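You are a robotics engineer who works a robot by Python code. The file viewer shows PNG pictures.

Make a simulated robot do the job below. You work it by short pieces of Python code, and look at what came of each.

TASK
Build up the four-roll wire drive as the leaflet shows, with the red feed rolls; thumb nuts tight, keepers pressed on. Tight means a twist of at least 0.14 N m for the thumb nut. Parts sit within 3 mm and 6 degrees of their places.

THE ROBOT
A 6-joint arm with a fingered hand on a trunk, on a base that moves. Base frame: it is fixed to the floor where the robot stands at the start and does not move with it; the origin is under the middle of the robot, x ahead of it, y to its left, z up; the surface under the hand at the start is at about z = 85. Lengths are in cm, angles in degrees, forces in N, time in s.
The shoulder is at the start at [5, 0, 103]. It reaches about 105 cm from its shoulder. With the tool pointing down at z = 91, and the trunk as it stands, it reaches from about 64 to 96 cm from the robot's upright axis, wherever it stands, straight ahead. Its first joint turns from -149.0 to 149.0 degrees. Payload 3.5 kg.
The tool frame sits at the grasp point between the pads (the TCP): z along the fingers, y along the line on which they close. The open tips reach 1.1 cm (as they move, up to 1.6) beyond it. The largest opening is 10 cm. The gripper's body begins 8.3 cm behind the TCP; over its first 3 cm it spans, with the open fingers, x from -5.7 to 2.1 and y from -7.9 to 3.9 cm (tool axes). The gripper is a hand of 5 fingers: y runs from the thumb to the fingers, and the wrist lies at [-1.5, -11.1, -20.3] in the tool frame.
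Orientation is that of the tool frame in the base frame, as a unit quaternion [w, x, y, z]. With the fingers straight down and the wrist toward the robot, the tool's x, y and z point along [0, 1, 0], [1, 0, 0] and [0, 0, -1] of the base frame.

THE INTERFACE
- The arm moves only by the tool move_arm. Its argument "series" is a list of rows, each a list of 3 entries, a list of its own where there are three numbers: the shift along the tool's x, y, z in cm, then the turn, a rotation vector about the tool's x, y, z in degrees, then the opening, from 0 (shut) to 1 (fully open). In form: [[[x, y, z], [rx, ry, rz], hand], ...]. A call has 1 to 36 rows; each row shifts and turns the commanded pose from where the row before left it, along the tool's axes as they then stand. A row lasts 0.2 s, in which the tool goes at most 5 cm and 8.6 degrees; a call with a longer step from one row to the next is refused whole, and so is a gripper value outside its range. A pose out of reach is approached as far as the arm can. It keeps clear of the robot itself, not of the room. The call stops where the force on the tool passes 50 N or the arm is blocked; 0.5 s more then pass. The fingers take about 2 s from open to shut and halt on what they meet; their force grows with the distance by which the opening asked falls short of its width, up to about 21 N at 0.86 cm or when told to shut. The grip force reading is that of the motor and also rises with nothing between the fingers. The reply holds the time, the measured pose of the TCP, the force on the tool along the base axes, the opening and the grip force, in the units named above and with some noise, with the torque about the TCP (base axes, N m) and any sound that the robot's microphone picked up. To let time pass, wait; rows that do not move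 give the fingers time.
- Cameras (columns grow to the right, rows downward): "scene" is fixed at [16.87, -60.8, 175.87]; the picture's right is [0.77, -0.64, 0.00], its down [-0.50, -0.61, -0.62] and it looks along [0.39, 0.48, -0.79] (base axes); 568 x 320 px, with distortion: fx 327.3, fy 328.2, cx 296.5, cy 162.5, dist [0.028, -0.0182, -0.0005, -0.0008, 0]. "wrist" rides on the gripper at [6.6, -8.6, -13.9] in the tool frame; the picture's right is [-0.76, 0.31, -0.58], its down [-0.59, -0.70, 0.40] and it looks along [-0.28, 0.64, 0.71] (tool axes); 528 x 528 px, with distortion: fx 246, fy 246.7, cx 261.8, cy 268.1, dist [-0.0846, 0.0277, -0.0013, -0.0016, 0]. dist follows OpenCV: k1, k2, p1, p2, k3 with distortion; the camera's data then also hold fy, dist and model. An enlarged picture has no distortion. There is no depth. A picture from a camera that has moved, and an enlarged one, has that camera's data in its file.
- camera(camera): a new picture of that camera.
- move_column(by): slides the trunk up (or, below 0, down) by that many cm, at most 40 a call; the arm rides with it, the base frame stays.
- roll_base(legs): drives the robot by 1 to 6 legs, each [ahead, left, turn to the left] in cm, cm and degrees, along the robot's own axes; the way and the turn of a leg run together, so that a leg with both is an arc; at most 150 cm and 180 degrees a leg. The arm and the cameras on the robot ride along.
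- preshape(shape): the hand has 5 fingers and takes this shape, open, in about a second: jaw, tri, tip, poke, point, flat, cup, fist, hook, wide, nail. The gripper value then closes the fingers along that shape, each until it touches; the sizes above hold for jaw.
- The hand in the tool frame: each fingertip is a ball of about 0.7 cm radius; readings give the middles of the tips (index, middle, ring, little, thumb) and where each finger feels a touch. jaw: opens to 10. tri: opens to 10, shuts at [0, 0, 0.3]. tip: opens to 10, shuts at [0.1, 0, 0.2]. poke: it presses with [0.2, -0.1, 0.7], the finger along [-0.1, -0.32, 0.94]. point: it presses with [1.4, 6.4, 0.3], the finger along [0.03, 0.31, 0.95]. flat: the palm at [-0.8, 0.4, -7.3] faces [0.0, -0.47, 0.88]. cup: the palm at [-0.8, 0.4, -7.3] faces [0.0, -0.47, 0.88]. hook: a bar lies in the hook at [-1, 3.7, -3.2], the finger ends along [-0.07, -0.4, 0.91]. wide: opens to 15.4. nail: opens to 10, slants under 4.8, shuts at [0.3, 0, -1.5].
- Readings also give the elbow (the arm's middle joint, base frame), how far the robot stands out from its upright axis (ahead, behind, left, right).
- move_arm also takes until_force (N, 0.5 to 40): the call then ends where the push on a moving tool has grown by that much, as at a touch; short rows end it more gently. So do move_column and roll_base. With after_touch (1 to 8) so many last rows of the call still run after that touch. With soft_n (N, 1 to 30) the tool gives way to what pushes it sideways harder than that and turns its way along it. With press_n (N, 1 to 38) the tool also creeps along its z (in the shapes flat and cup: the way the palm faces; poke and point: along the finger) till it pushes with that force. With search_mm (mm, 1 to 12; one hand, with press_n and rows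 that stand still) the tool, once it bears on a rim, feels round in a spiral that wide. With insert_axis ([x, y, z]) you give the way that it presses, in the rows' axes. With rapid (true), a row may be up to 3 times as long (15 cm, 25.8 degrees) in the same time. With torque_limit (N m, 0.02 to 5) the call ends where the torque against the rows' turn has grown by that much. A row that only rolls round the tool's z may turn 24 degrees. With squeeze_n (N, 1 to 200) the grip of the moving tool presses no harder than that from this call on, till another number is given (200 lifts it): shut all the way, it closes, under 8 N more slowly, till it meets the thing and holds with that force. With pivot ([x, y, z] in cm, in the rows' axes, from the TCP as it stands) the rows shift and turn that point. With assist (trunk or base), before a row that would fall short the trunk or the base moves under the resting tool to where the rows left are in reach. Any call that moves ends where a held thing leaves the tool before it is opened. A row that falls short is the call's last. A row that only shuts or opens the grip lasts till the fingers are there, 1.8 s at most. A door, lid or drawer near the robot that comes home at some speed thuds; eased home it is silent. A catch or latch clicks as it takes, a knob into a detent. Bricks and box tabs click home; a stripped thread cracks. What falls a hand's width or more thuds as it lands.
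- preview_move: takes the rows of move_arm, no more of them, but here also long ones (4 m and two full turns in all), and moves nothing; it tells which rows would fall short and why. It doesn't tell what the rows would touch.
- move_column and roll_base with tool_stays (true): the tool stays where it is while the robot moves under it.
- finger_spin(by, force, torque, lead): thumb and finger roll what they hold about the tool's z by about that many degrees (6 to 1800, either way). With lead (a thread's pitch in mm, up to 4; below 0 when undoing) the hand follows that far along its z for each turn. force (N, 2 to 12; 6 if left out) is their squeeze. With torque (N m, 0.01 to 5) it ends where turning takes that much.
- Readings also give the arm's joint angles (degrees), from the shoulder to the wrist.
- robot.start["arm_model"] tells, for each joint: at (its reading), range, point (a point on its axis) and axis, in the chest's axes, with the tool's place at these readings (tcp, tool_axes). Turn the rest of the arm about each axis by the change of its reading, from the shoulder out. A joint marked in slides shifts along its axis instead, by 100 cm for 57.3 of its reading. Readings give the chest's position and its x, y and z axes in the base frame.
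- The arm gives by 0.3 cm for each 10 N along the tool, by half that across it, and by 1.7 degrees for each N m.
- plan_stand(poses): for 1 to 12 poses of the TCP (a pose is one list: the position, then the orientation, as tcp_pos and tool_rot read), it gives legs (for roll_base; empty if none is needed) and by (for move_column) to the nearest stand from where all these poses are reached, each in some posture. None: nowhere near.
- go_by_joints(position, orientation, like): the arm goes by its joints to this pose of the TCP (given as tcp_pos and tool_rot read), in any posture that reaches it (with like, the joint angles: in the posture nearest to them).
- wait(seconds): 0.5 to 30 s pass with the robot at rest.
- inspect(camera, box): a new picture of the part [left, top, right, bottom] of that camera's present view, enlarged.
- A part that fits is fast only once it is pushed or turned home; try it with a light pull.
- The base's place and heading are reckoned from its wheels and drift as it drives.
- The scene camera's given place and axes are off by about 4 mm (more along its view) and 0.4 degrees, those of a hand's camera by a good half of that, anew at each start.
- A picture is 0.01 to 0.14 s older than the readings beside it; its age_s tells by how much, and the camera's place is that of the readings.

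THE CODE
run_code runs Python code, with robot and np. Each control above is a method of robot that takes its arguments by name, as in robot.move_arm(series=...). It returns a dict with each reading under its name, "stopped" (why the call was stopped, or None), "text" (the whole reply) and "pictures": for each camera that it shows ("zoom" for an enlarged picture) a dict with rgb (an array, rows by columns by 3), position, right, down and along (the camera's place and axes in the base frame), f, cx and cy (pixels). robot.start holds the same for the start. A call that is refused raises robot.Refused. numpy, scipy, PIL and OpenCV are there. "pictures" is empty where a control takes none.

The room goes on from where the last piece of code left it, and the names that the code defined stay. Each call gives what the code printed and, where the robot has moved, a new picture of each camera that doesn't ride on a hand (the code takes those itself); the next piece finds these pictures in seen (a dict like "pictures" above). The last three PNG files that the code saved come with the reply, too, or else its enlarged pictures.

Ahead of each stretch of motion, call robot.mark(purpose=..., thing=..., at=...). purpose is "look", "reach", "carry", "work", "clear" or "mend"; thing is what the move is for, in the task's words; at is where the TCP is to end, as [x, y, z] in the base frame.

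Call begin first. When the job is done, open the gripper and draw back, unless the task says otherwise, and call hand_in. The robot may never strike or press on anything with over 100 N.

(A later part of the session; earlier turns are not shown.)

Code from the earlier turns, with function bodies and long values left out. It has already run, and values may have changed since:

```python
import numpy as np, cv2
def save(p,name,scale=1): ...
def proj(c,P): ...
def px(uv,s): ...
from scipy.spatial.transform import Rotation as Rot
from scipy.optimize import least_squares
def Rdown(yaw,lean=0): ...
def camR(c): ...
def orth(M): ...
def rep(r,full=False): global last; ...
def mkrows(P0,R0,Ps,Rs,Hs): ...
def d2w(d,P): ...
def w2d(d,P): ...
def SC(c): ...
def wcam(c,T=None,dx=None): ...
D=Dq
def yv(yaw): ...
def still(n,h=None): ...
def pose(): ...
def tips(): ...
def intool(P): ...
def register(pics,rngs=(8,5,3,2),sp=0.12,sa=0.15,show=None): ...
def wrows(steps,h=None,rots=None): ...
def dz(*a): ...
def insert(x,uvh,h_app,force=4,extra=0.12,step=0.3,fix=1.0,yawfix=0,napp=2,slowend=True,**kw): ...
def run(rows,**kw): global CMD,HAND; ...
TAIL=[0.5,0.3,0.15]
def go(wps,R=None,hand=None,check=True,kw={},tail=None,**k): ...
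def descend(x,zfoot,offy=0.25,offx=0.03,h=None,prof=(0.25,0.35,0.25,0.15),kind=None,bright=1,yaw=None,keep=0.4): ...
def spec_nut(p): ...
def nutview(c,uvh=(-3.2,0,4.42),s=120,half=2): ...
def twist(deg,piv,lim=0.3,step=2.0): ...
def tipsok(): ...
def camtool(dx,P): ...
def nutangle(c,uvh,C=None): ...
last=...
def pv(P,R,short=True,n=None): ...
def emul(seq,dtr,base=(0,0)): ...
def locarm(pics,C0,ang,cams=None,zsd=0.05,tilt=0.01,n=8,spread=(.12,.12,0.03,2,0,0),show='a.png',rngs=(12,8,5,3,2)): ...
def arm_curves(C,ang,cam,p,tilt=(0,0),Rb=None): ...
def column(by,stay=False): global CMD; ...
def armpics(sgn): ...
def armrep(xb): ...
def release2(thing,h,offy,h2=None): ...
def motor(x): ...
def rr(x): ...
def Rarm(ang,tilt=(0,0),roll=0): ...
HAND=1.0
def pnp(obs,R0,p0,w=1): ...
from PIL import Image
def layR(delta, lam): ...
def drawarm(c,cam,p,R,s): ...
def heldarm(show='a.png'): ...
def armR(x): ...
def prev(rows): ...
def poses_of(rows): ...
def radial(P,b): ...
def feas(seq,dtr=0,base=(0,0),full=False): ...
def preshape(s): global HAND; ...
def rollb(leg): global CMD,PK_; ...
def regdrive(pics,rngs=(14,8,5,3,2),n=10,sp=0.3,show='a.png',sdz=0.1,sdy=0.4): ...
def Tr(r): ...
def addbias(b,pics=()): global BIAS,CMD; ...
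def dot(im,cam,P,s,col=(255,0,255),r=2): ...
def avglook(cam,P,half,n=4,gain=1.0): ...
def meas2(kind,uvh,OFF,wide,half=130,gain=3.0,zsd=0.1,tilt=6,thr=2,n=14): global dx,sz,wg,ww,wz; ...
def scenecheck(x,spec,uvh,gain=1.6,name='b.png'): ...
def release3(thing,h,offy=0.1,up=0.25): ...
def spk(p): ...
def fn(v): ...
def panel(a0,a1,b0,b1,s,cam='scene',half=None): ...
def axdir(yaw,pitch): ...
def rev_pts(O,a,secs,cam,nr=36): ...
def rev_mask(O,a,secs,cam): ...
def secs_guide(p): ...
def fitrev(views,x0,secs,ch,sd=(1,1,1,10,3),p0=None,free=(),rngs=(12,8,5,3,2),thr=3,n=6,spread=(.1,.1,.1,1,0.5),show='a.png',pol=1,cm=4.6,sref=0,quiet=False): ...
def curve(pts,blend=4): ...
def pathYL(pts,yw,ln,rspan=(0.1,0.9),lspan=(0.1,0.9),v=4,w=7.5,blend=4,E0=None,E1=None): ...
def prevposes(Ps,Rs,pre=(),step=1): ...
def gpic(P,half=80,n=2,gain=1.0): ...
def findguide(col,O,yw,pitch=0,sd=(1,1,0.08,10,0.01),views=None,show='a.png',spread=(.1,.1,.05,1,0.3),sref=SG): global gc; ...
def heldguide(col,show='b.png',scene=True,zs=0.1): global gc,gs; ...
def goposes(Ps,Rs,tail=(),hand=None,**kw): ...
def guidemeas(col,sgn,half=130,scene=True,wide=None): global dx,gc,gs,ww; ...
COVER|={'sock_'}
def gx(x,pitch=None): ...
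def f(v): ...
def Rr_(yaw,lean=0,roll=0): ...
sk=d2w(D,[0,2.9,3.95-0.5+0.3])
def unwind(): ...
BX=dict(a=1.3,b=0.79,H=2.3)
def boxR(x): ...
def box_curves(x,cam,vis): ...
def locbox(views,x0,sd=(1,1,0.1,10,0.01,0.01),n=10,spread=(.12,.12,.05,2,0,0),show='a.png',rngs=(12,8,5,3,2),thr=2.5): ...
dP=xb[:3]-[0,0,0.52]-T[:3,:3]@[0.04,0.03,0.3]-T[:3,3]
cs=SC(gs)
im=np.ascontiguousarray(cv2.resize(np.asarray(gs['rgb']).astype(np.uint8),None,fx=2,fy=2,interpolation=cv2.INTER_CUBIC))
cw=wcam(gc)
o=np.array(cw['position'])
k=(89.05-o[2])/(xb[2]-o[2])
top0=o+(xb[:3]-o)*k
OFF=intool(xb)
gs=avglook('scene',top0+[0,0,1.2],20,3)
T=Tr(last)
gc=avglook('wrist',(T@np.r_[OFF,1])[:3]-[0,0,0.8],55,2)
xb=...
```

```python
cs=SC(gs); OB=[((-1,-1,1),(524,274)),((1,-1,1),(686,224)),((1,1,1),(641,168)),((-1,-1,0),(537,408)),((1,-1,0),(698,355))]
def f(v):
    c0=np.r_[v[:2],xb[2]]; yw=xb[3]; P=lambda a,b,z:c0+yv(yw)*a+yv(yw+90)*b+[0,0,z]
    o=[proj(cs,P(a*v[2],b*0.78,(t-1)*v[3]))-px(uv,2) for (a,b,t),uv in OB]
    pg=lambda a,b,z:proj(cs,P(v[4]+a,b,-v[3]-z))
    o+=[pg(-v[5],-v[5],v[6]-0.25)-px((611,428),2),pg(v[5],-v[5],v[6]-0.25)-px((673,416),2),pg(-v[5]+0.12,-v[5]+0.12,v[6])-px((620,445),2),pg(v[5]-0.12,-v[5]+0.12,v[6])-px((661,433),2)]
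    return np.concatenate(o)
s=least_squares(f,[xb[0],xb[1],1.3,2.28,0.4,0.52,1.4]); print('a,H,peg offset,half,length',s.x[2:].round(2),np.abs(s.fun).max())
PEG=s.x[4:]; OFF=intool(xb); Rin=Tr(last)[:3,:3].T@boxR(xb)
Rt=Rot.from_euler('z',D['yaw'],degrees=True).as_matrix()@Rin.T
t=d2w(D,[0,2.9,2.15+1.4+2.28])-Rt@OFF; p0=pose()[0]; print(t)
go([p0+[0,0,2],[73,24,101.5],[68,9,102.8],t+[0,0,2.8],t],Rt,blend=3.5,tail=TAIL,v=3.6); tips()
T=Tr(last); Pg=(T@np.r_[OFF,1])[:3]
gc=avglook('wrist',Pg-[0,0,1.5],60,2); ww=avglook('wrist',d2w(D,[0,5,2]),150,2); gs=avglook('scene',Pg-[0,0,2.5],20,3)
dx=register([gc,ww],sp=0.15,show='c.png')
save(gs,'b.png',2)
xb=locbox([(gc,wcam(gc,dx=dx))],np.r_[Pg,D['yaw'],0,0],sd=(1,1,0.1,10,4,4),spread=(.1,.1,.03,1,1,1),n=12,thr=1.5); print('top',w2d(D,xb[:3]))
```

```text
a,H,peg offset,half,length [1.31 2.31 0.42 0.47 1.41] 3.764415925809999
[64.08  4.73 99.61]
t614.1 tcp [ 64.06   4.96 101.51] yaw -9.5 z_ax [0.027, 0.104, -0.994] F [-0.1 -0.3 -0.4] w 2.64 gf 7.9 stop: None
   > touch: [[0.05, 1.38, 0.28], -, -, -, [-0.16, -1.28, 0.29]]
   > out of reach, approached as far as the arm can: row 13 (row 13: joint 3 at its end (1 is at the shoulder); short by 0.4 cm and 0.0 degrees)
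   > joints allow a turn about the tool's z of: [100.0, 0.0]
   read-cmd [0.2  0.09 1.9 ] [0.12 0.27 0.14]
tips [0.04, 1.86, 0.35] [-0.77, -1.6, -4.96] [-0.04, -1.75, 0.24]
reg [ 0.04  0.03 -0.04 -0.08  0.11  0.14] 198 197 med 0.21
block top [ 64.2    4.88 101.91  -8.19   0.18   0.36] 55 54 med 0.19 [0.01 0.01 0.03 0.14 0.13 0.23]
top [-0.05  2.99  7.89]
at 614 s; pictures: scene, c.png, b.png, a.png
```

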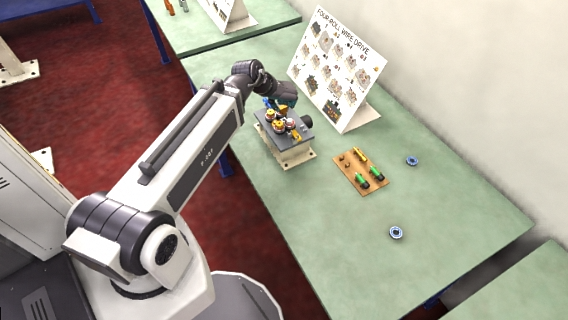

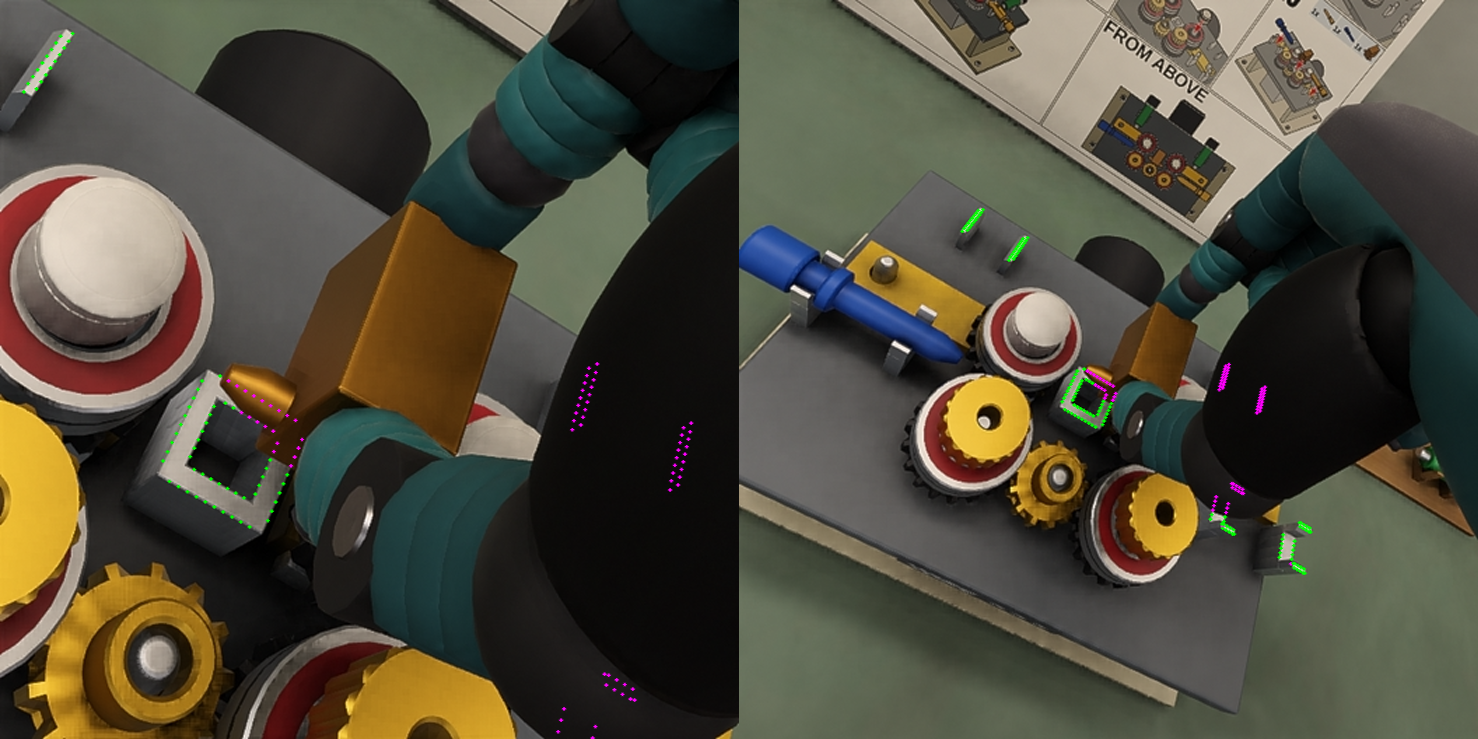

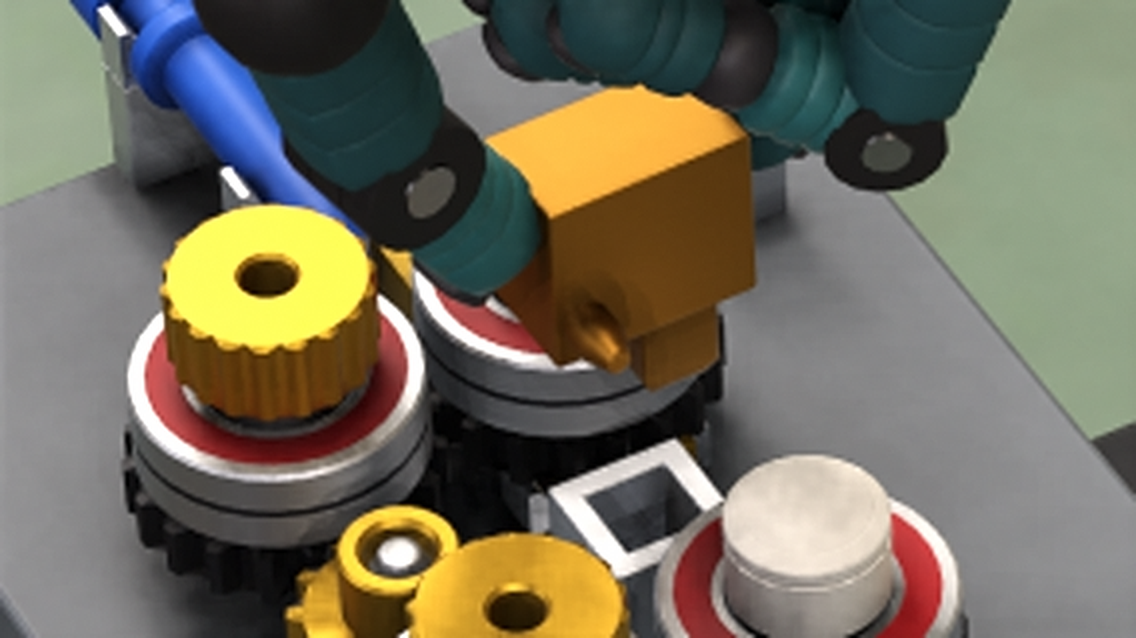

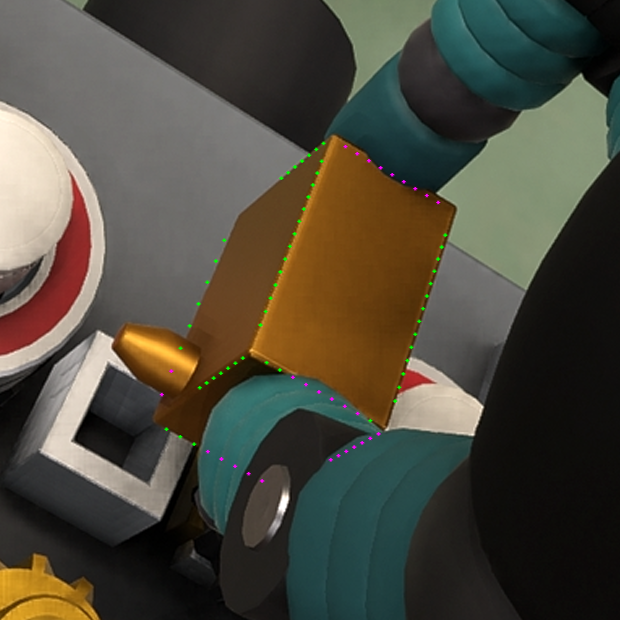

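```python
r=rep(robot.roll_base(legs=[[-5,0,0]],tool_stays=True)); print(r['robot x, y, heading'],r['trunk travel left (down, up)'],r['joint angles'])
CMD=Tr(r); PK_=np.diag([.15]*3+[.3]*3)**2; tips()
T=Tr(last); Pg=(T@np.r_[OFF,1])[:3]
gc=avglook('wrist',Pg-[0,0,1.5],60,2); ww=avglook('wrist',d2w(D,[0,5,2]),150,2); gs=avglook('scene',Pg-[0,0,2.5],20,3)
xo=regdrive([gc,ww],show=None)
dx=register([gc,ww],sp=0.25,show='c.png')
save(gs,'b.png',2)
xb=locbox([(gc,wcam(gc,dx=dx))],np.r_[Pg,D['yaw'],0,0],sd=(1,1,0.1,10,4,4),spread=(.1,.1,.03,1,1,1),n=12,thr=1.5); print('top',w2d(D,xb[:3]))
```

```text
t615.9 tcp [ 64.08   5.   101.5 ] yaw -9.9 z_ax [0.031, 0.102, -0.994] F [-0.4 -0.6 -0.5] w 2.66 gf 8.2 stop: None
   > touch: [[-0.02, 1.51, 0.32], -, -, -, [-0.02, -1.23, 0.18]]
[-0.31, -19.84, 0.3] [-70.7, 0.3] [-25.9, 90.2, 0.0, 2.8, -19.9, -56.9, 43.5]
tips [-0.01, 1.9, 0.41] [-0.77, -1.6, -4.96] [-0.04, -1.75, 0.24]
drive shift [ 0.12  0.08 -0.05 -0.15] 195 195 med 0.18 [0.   0.   0.01 0.03]
reg [ 0.07  0.11 -0.09  0.05 -0.03 -0.12] 195 195 med 0.18
block top [ 64.16   4.92 101.89  -8.42   0.21   0.26] 55 55 med 0.26 [0.01 0.01 0.03 0.14 0.15 0.22]
top [-0.08  2.96  7.88]
at 616 s; pictures: scene, c.png, b.png, a.png
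```

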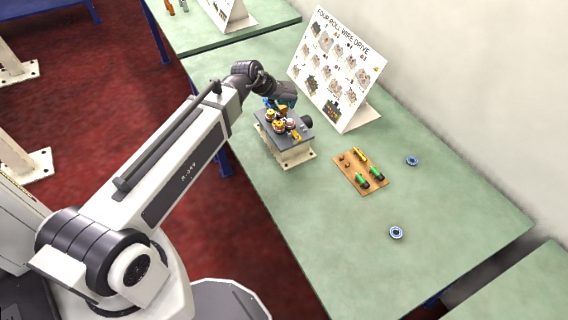

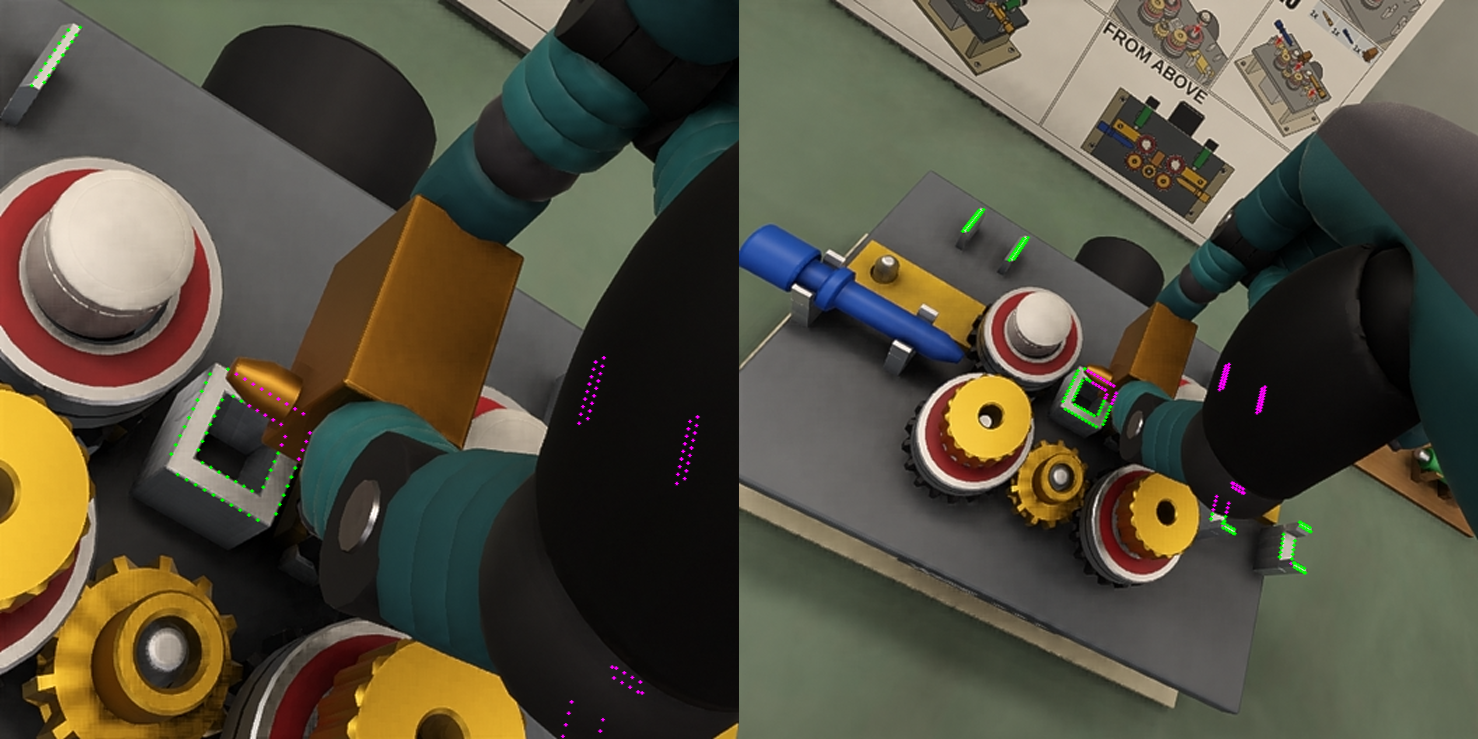

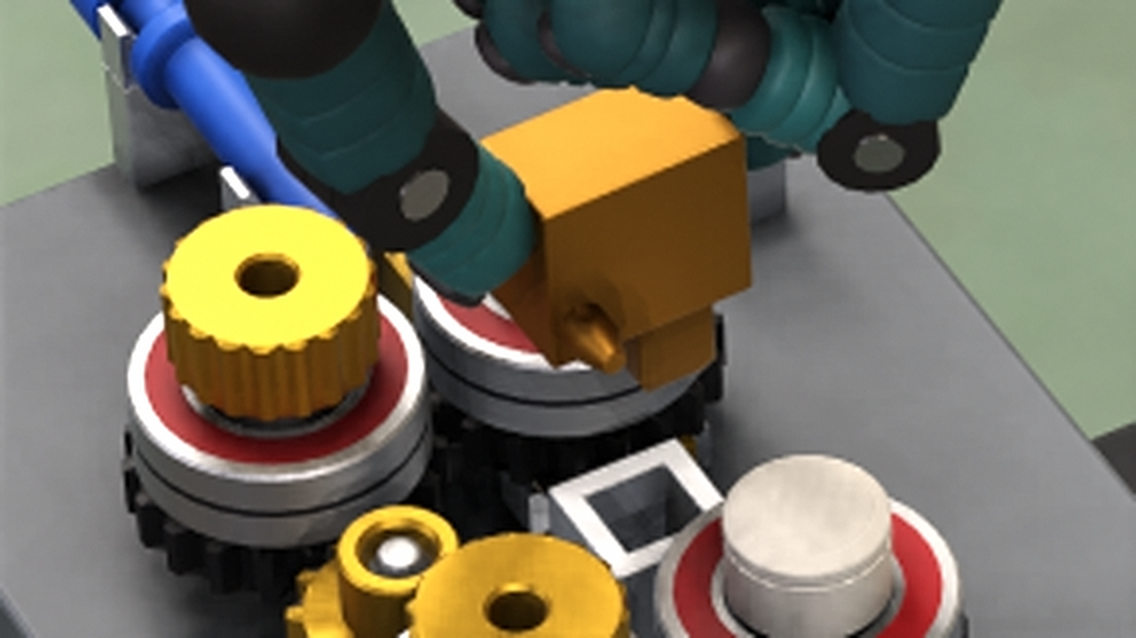

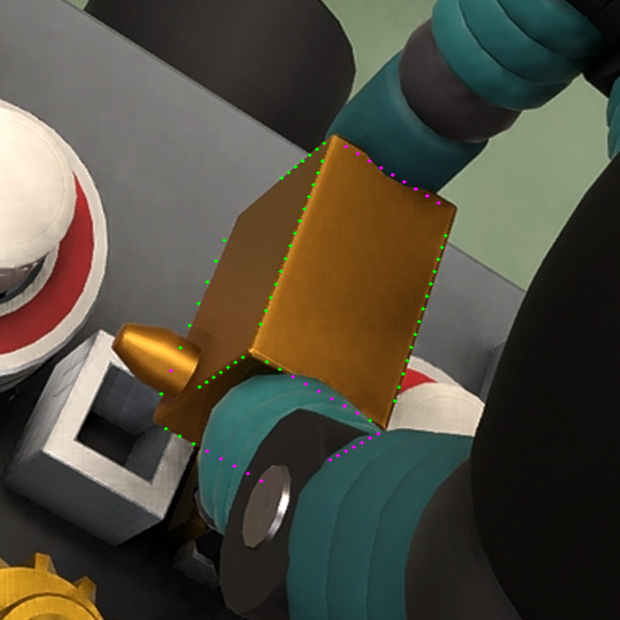

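```python
addbias([0.08,0.05,0],[gc,ww]); dx=register([gc,ww],sp=0.15)
cs=SC(gs); cw=wcam(gc,dx=dx); a_,b_,H_=BX['a'],BX['b'],BX['H']
save(gc,'c.png',2)
OB=[(cs,(-1,-1,0),px((544,220),2)),(cs,(1,-1,0),px((744,137),2)),(cs,(-1,-1,-1),px((558,369),2)),(cs,(1,-1,-1),px((751,286),2)),(cs,(1,1,0),px((634,86),2))]
for c,q,uv in OB: print(q,(proj(c,xb[:3]+boxR(xb)@(np.array(q)*[a_,b_,H_]))-uv).round(1))
xb2=locbox([(gc,cw),(gs,cs)],xb,sd=(1,1,0.3,10,4,4),spread=(.06,.06,.06,1,1,1),n=12,thr=1.5,rngs=(8,5,3,2)); print('top',w2d(D,xb2[:3]),'peg foot',w2d(D,xb2[:3]+boxR(xb2)@[0.41,0,-H_-1.4]))
```

```text
reg [ 0.03  0.03 -0.05  0.05 -0.03 -0.12] 195 195 med 0.18
(-1, -1, 0) [-5.5 -7.7]
(1, -1, 0) [-8.2 -5.7]
(-1, -1, -1) [-9.  -9.3]
(1, -1, -1) [-9.9 -7.2]
(1, 1, 0) [ 13.4 -19. ]
block top [ 64.18   4.9  101.84  -8.44   0.29   0.3 ] 77 72 med 0.26 [0.01 0.   0.01 0.14 0.14 0.21]
top [-0.06  2.98  7.83] peg foot [-0.09  3.37  4.15]
at 616 s; pictures: c.png, a.png
```

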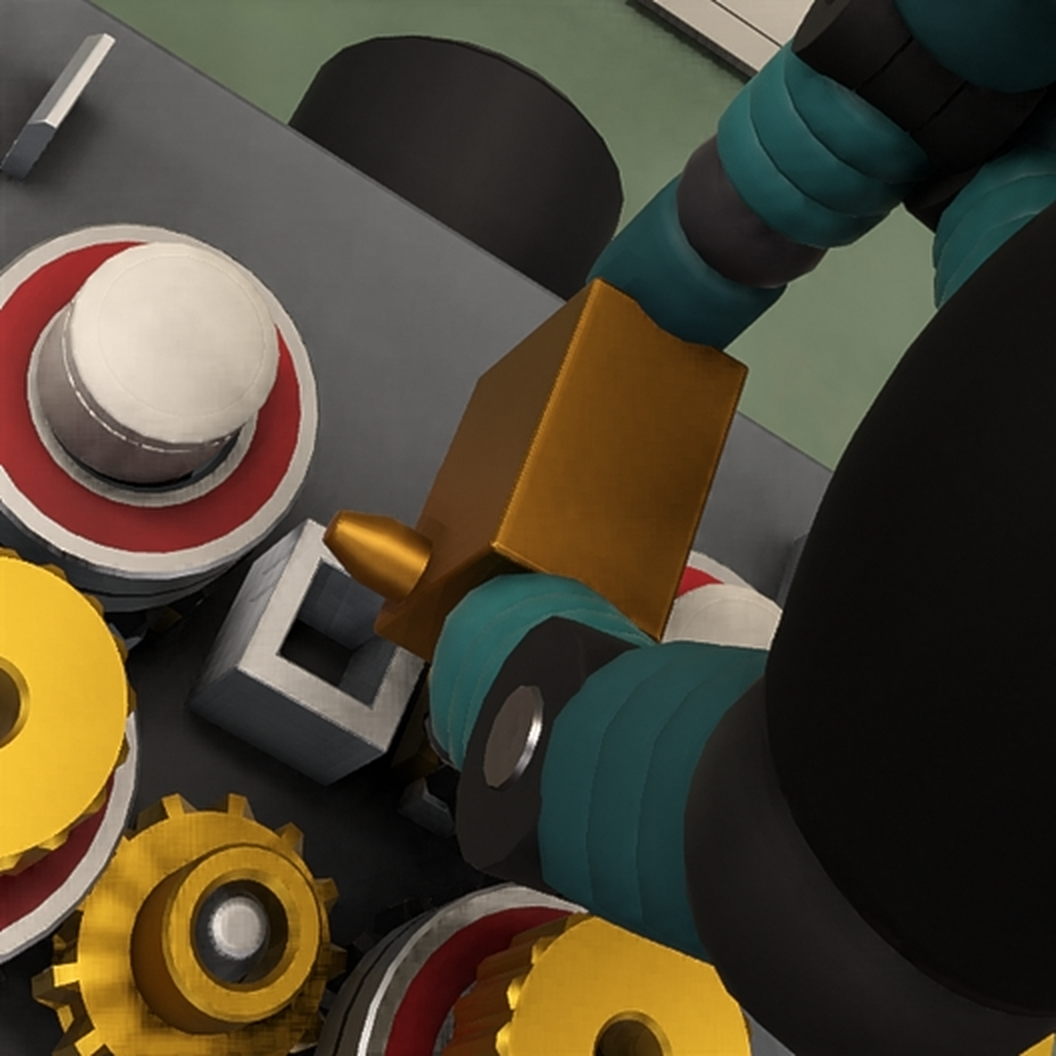

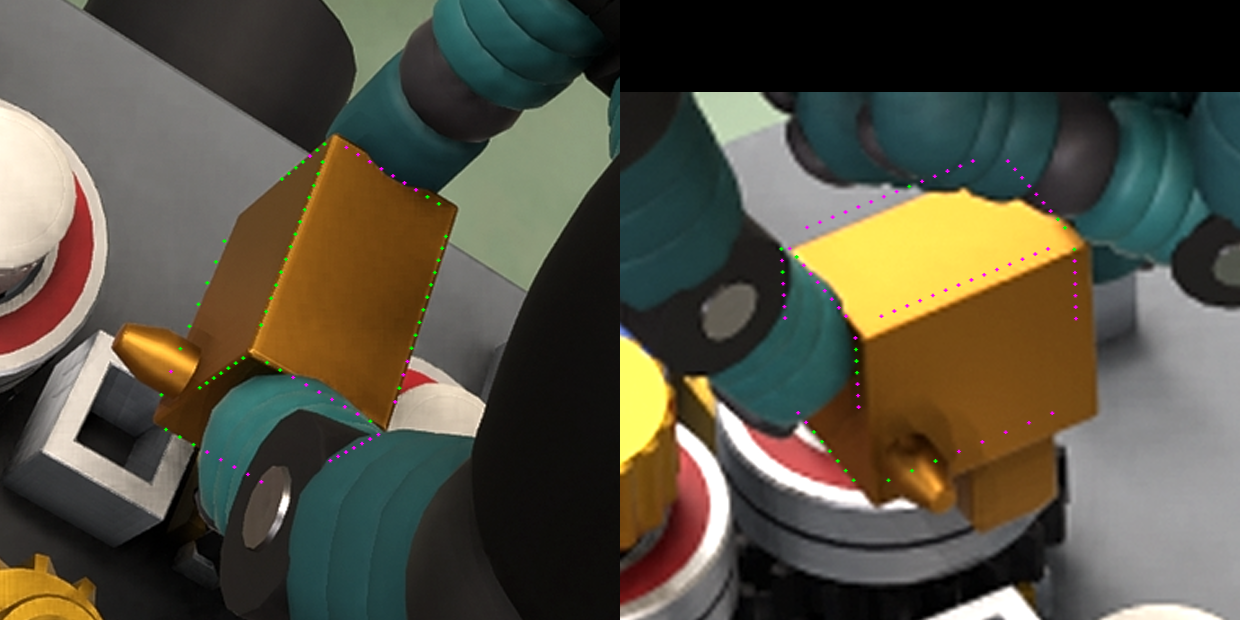

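```python
OB=OB[:4]+[(cw,(-1,1,0),px((493,546),2)),(cw,(1,1,0),px((598,278),2)),(cw,(1,-1,0),px((747,370),2)),(cw,(-1,-1,0),px((660,642),2)),(cw,(1,1,-1),px((478,379),2)),(cw,(-1,1,-1),px((374,630),2))]
def f(v): return np.concatenate([proj(c,v[:3]+boxR(v)@(np.array(q)*v[6:9]))-uv for c,q,uv in OB])
s=least_squares(f,np.r_[xb,a_,b_,H_]); v=s.x; print(v.round(2),s.fun.round(1))
BX.update(a=v[6],b=v[7],H=v[8]); xb=v[:6].copy(); OFF=intool(xb)
print('top',w2d(D,xb[:3]),'peg foot',w2d(D,xb[:3]+boxR(xb)@[0.41,0,-v[8]-1.4]))
im=np.ascontiguousarray(cv2.resize(np.asarray(gs['rgb']).astype(np.uint8),None,fx=2,fy=2,interpolation=cv2.INTER_CUBIC))
dot(im,cs,np.array([xb[:3]+boxR(xb)@[0.41+a*0.51,-0.51,-v[8]-z] for a in (-1,1) for z in (0.3,0.6,0.9,1.2,1.4)]),2,(0,255,0),2)
dot(im,cs,d2w(D,[[a*0.56,3.31+b*0.56,1.65] for a in(-1,1) for b in(-1,1)]),2,(255,0,255),3); Image.fromarray(im).save('a.png')
```

```text
[ 64.29   4.81 101.7   -8.7   -0.64  -0.58   1.32   0.78   2.35] [ 0.7 -0.5  0.1 -0.4 -0.8  0.1  0.4  0.3  0.   0.5 -0.4  0.7  0.1  0.   0.1 -0.3  0.3 -0.4 -0.4 -0.3]
top [0.   3.09 7.69] peg foot [0.03 3.55 3.94]
at 616 s; pictures: a.png
```

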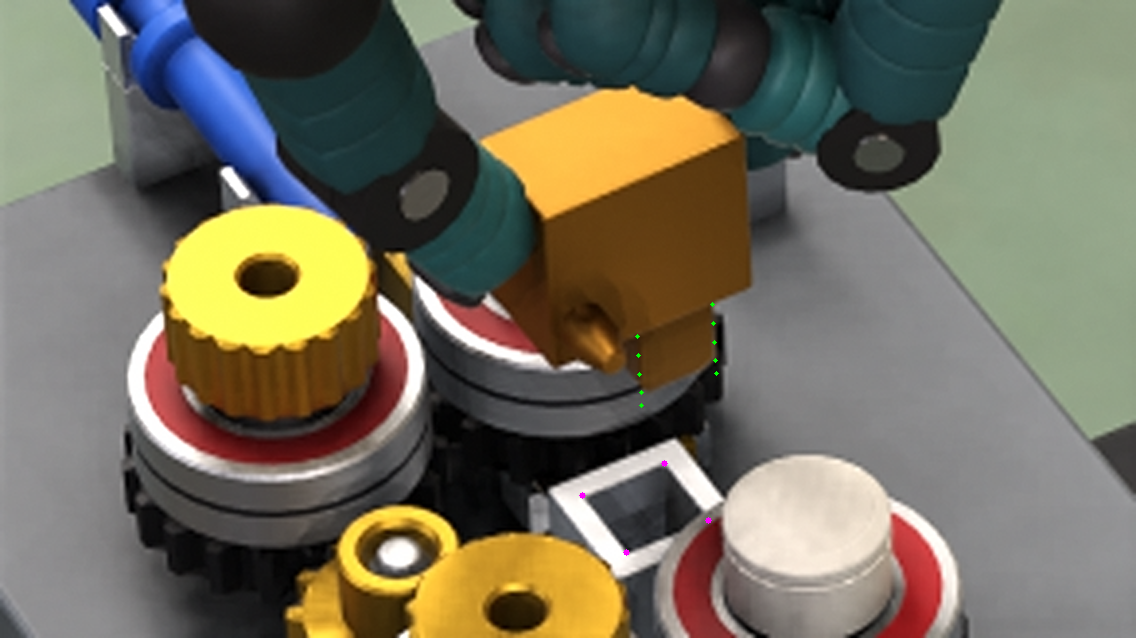

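```python
def moveheld(x,uvh,yawfix=0,fix=1.0,prof=((0.5,0.2),(1,0.5),(1,0.78),(1,0.93),(1,1))):
    P0,R0=pose(); Rc=Rot.from_rotvec(np.radians([0,0,yawfix])).as_matrix()@Rot.from_rotvec(-fix*np.radians([x[3],x[4],0])).as_matrix()
    P1=Rc@(P0-x[:3])+d2w(D,uvh); rv=Rot.from_matrix(R0.T@Rc@R0).as_rotvec()
    return run(mkrows(P0,R0,[P0+(P1-P0)*[l,l,z] for l,z in prof],[R0@Rot.from_rotvec(rv*l).as_matrix() for l,z in prof],[HAND]*len(prof)),until_force=4)
Rin=Tr(last)[:3,:3].T@boxR(xb)
pf=xb[:3]+boxR(xb)@[0.41,0,-BX['H']-1.35]
moveheld(np.r_[pf,xb[4:6]],[0,3.31,2.15],yawfix=D['yaw']-xb[3]); tips()
def blockcheck():
    global gc,ww,gs,dx
    T=Tr(last); Pg=(T@np.r_[OFF,1])[:3]
    gc=avglook('wrist',Pg-[0,0,1.5],60,2); ww=avglook('wrist',d2w(D,[0,5,2]),150,2); gs=avglook('scene',Pg-[0,0,2.0],20,3)
    dx=register([gc,ww],sp=0.15); c0=wcam(gc); c1=wcam(gc,dx=dx); G=orth(camR(c1))@orth(camR(c0)).T
    top=np.array(c1['position'])+G@(Pg-np.array(c0['position'])); R=G@T[:3,:3]@Rin
    cor=np.array([top+R@(np.array([a,b,t])*[BX['a'],BX['b'],BX['H']]) for a in(-1,1) for b in(-1,1) for t in(0,-1)])
    for c,cc,nm in ((gc,c1,'a.png'),(gs,SC(gs),'b.png')):
        im=np.ascontiguousarray(cv2.resize(np.asarray(c['rgb']).astype(np.uint8),None,fx=2,fy=2,interpolation=cv2.INTER_CUBIC)); dot(im,cc,cor,2,(0,255,0),2); Image.fromarray(im).save(nm)
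    pf=top+R@[0.41,0,-BX['H']-1.35]; yw=np.degrees(np.arctan2(R[1,0],R[0,0])); tl=np.degrees(Rot.from_matrix(R@Rot.from_euler('z',-yw,degrees=True).as_matrix()).as_rotvec())
    print('top',w2d(D,top),'peg foot',w2d(D,pf),'yaw %.1f'%yw,'tilt',tl[:2]); return np.r_[pf,tl[:2]],yw
xp,yw=blockcheck()
```

```text
t617.5 tcp [63.98  4.99 99.58] yaw -11.3 z_ax [0.025, 0.111, -0.993] F [ 0.4 -0.4 -0.8] w 2.71 gf 8.2 stop: None
   > touch: [[0.04, 1.55, 0.33], -, -, -, [0.04, -1.21, 0.2]]
   > joints allow a turn about the tool's z of: [100.0, -170.0]
   read-cmd [ 0.09 -0.05 -0.08] [-0.1  -0.05 -0.12]
tips [-0.01, 1.9, 0.41] [-0.77, -1.6, -4.96] [0.05, -1.82, 0.24]
reg [ 0.05 -0.12 -0.06 -0.09  0.17 -0.2 ] 126 126 med 0.18
top [0.06 3.05 5.91] peg foot [0.08 3.47 2.21] yaw -10.1 tilt [-0.37  0.03]
at 617 s; pictures: scene, a.png, b.png
```

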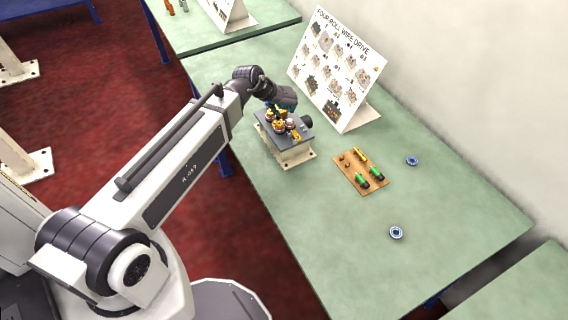

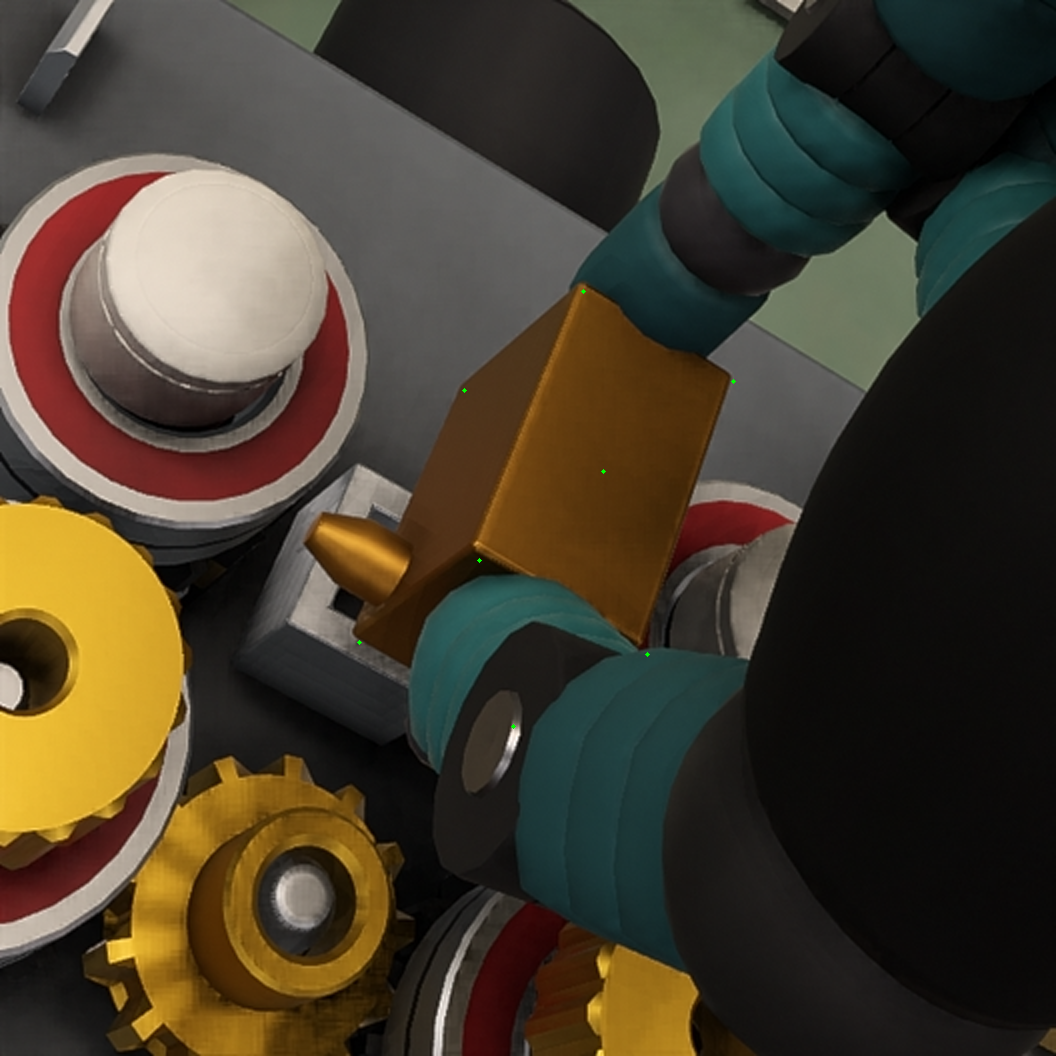

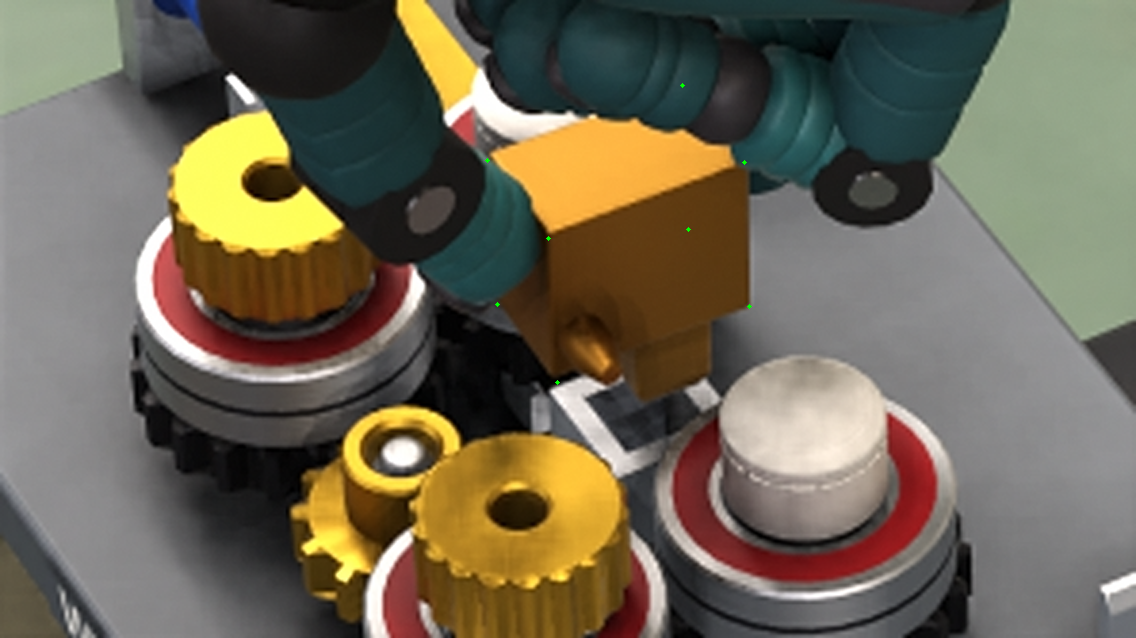

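```python
def blockpts(W,S):
    cs=SC(gs); cw=wcam(gc,dx=dx); OB=[(cw,q,px(uv,2)) for q,uv in W]+[(cs,q,px(uv,2)) for q,uv in S]; dims=np.array([BX['a'],BX['b'],BX['H']])
    f=lambda v:np.concatenate([proj(c,v[:3]+boxR(v)@(np.array(q)*dims))-uv for c,q,uv in OB])
    s=least_squares(f,np.r_[(Tr(last)@np.r_[OFF,1])[:3],-10,0,0]); v=s.x; print(v.round(2),s.fun.round(1))
    pf=v[:3]+boxR(v)@[0.41,0,-BX['H']-1.35]; print('top',w2d(D,v[:3]),'peg foot',w2d(D,pf)); return v,pf
xb,pf=blockpts([((-1,1,0),(476,546)),((1,1,0),(582,283)),((1,-1,0),(731,375)),((-1,-1,0),(642,645)),((1,1,-1),(463,386)),((-1,1,-1),(354,633))],
 [((-1,-1,0),(551,232)),((1,-1,0),(748,161)),((-1,-1,-1),(556,376)),((1,-1,-1),(750,307)),((-1,1,0),(490,156))])
OFF=intool(xb); Rin=Tr(last)[:3,:3].T@boxR(xb)
```

```text
[ 64.31   4.79  99.92 -11.1   -0.27   0.77] [-0.2  0.2 -0.   0.1  0.1  0.5  0.2 -0.7 -0.3 -0.3  0.3  0.1 -0.6  0.4 -0.4  0.1  0.1  1.   0.1 -0.2  0.5 -1.1]
top [0.02 3.12 5.9 ] peg foot [0.05 3.49 2.2 ]
at 617 s; pictures: none, as the robot has not moved
```

```python
insert(np.r_[pf,xb[4:6]],[0,3.30,0.3],1.95,force=3,yawfix=D['yaw']-xb[3],napp=2,step=0.2,extra=0.15)
xp,yw=blockcheck()
```

```text
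t620.9 tcp [63.79  5.05 97.94] yaw -10.1 z_ax [0.032, 0.118, -0.993] F [ 0.4 -1.1  1.6] w 2.44 gf 7.9 stop: stopped in row 13: the force on the tool changed by as much as was asked; the commanded pose now lies on the row's line, as far along as the tool got
   > touch: [[0.05, 1.56, 0.42], -, -, -, [0.02, -1.23, 0.35]]
   > joints allow a turn about the tool's z of: [110.0, -170.0]
   > stopped in row 13: the force on the tool changed by as much as was asked; the commanded pose now lies on the row's line, as far along as the tool got
   read-cmd [ 0.08 -0.02  0.37] [0.02 0.24 0.06]
tips [0.07, 1.95, 0.39] [-0.77, -1.6, -4.96] [0.02, -1.65, 0.36]
foot now about h=0.56 (seat 0.30)
reg [-0.13  0.09  0.01 -0.1   0.09 -0.1 ] 80 80 med 0.10
top [-0.03  2.82  4.15] peg foot [-0.02  3.2   0.45] yaw -9.9 tilt [-0.08  0.34]
at 621 s; pictures: scene, a.png, b.png
```

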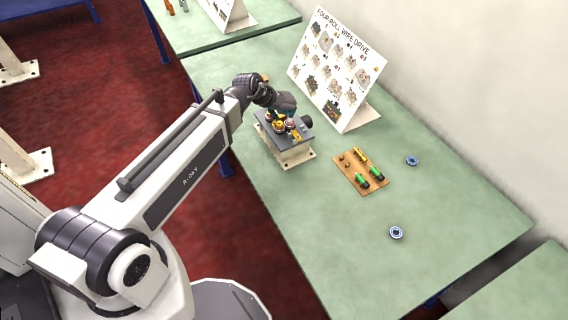

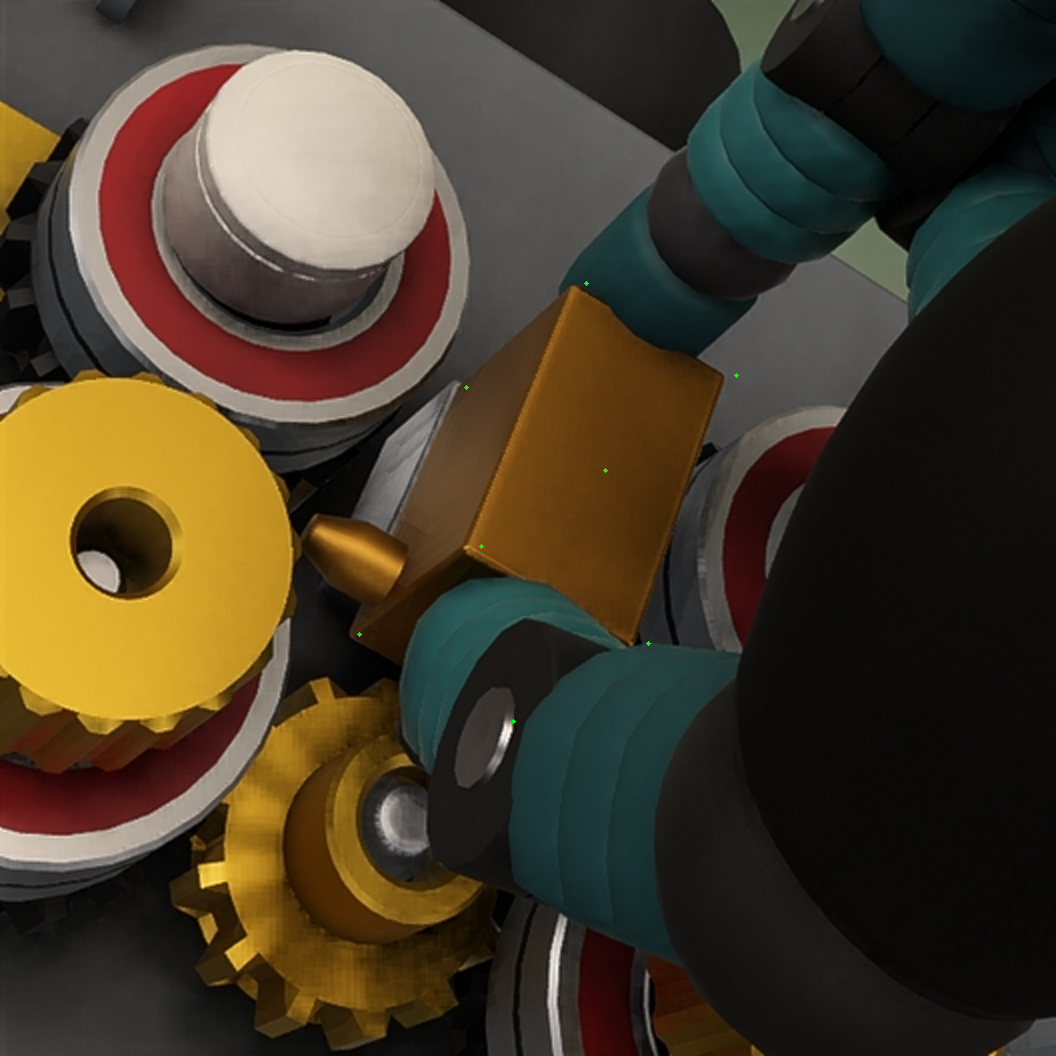

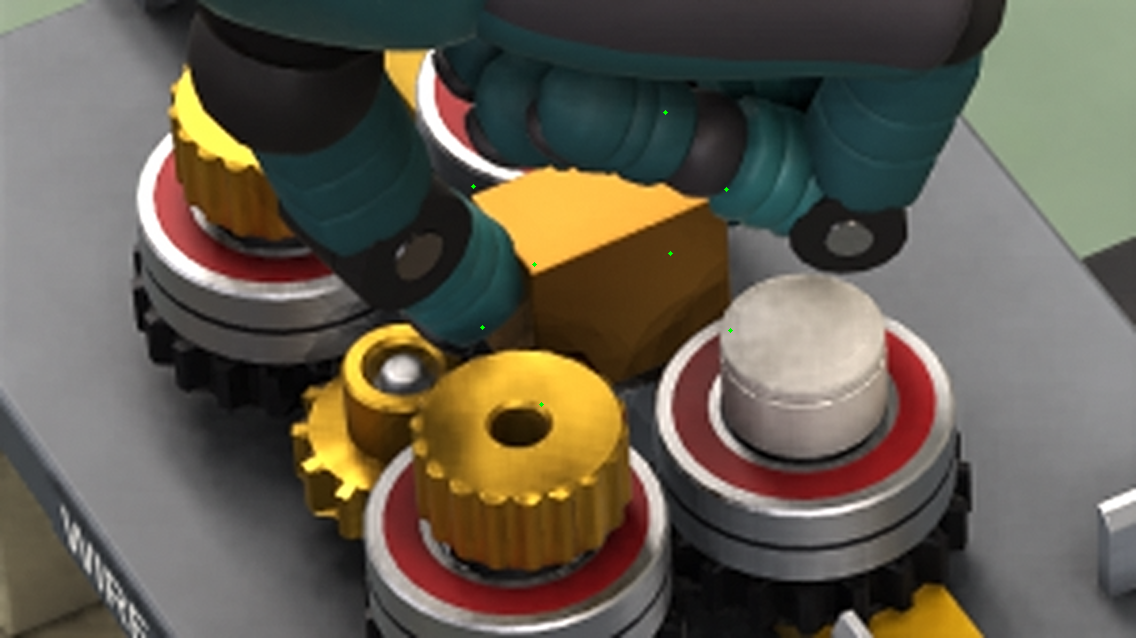

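```python
release3('centre guide',0.36,0.1,0.35); COVER.add('sock')
gc=avglook('wrist',d2w(D,[0,2.9,2.5]),60,2); ww=avglook('wrist',d2w(D,[0,5,2]),150,2); gs=avglook('scene',d2w(D,[0,2.9,2.5]),20,3); dx=register([gc,ww],sp=0.15)
xb=locbox([(gc,wcam(gc,dx=dx)),(gs,SC(gs))],np.r_[d2w(D,[0,2.9,4.0]),-10,0,0],sd=(1,1,0.3,10,4,4),spread=(.06,.06,.06,1,1,1),n=12,thr=1.5,rngs=(8,5,3,2),show='b.png'); print('top',w2d(D,xb[:3]))
SG=3.25; Og=np.array([80.0,-14.67,87.37])+axdir(-100,0)*SG
pk=Og+[0,0,0.3]-yv(-10)*0.05
robot.mark(purpose='reach',thing='brass guide',at=pk.tolist())
p0=pose()[0]; t=pk+[0,0,2.3]
go([p0+[0,0,4],[73,-9,101.5],t+[0,0,7],t+[0,0,2.5],t],Rdown(-10),hand=0.24,blend=4,rspan=(0.12,0.8),hspan=(0.2,0.6),tail=TAIL); tips()
xg=findguide('brass',Og,-100,sref=SG); print('grip point in tool',intool(xg))
```

```text
t622.6 tcp [63.81  5.05 98.12] yaw -10.0 z_ax [0.031, 0.118, -0.993] F [-0.7  0.5 -0.5] w 3.61 gf 0.1 stop: None
   > joints allow a turn about the tool's z of: [110.0, -170.0]
   read-cmd [-0.03  0.01 -0.17] [0.01 0.15 0.2 ]
tips [0.17, 2.49, 0.45] [-0.8, -1.47, -3.86] [0.02, -2.59, 0.25]
reg [-0.06  0.03 -0.04 -0.02 -0.02  0.01] 71 71 med 0.06
block top [64.01  4.91 98.03 -9.15  0.5  -0.47] 124 122 med 0.31 [0.   0.   0.   0.12 0.11 0.17]
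top [-0.05  2.81  4.02]
t625.7 tcp [ 79.48 -17.66  89.8 ] yaw -9.8 z_ax [0.003, 0.003, -1.0] F [ 1.  -0.2  0.7] w 2.73 gf 0.0 stop: None
   > joints allow a turn about the tool's z of: [110.0, -120.0]
   read-cmd [ 0.23  0.01 -0.17] [ 0.15 -0.18  0.18]
tips [0.02, 1.9, 0.38] [-0.9, -1.09, -3.2] [-0.02, -2.0, 0.17]
[  79.57  -18.02   87.28 -100.19    0.  ] {} 94 91 med 0.29 sd [0.02 0.01 0.03 0.09 0.01]
grip point in tool [-0.19 -0.02  2.52]
at 626 s; pictures: scene, b.png, a.png
```

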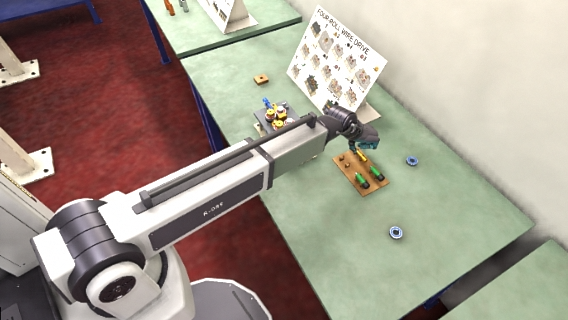

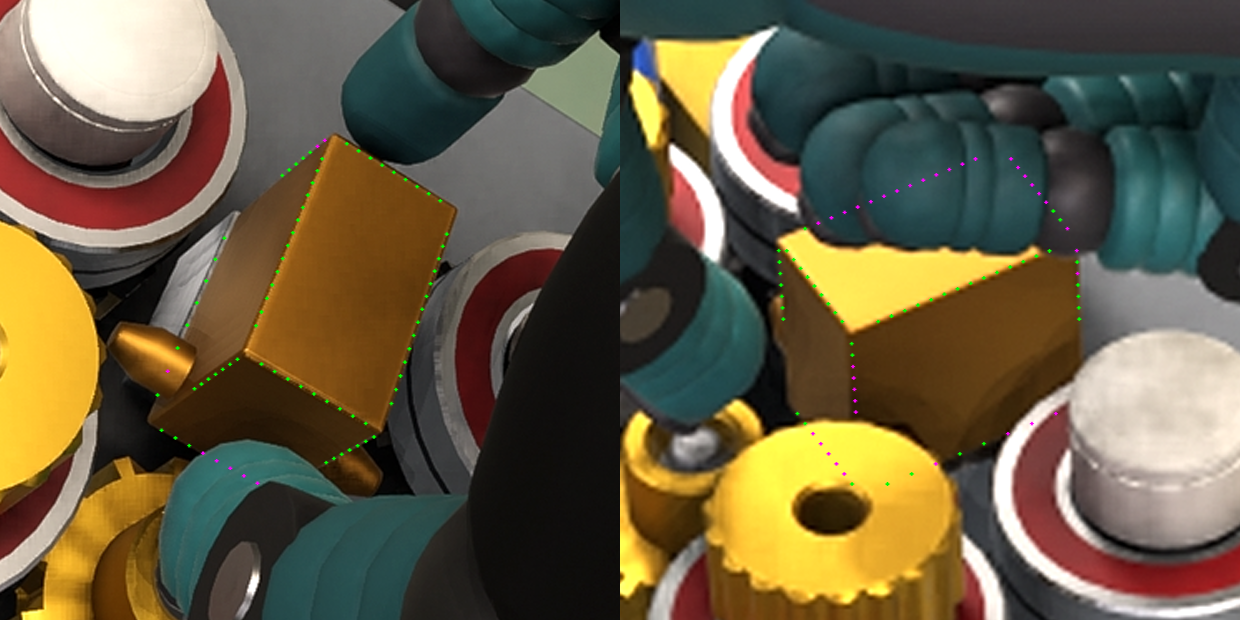

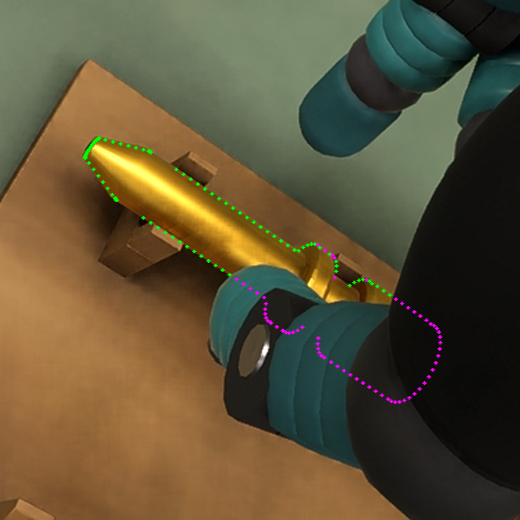

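```python
xg[:3]-=axdir(xg[3],0)*0.05; SG=3.2
descend(xg,0.22,offy=0.05,offx=0.1)
xg=findguide('brass',xg[:3],xg[3],sd=(1,1,0.12,10,0.01)); print('grip point in tool',intool(xg)); tips()
```

```text
t626.8 tcp [ 79.44 -17.89  87.54] yaw -9.8 z_ax [0.003, 0.003, -1.0] F [ 1.   0.  -0.5] w 2.73 gf 0.1 stop: None
   > joints allow a turn about the tool's z of: [110.0, -120.0]
   read-cmd [ 0.12 -0.02 -0.03] [ 0.15 -0.18  0.09]
part in tool [ 0.11 -0.02  0.26]
[  79.57  -17.96   87.18 -100.19    0.  ] {} 92 92 med 0.24 sd [0.01 0.01 0.02 0.1  0.01]
grip point in tool [ 0.11 -0.03  0.36]
tips [0.02, 1.9, 0.38] [-1.0, -1.15, -3.16] [0.01, -1.93, 0.26]
at 627 s; pictures: scene, a.png
```

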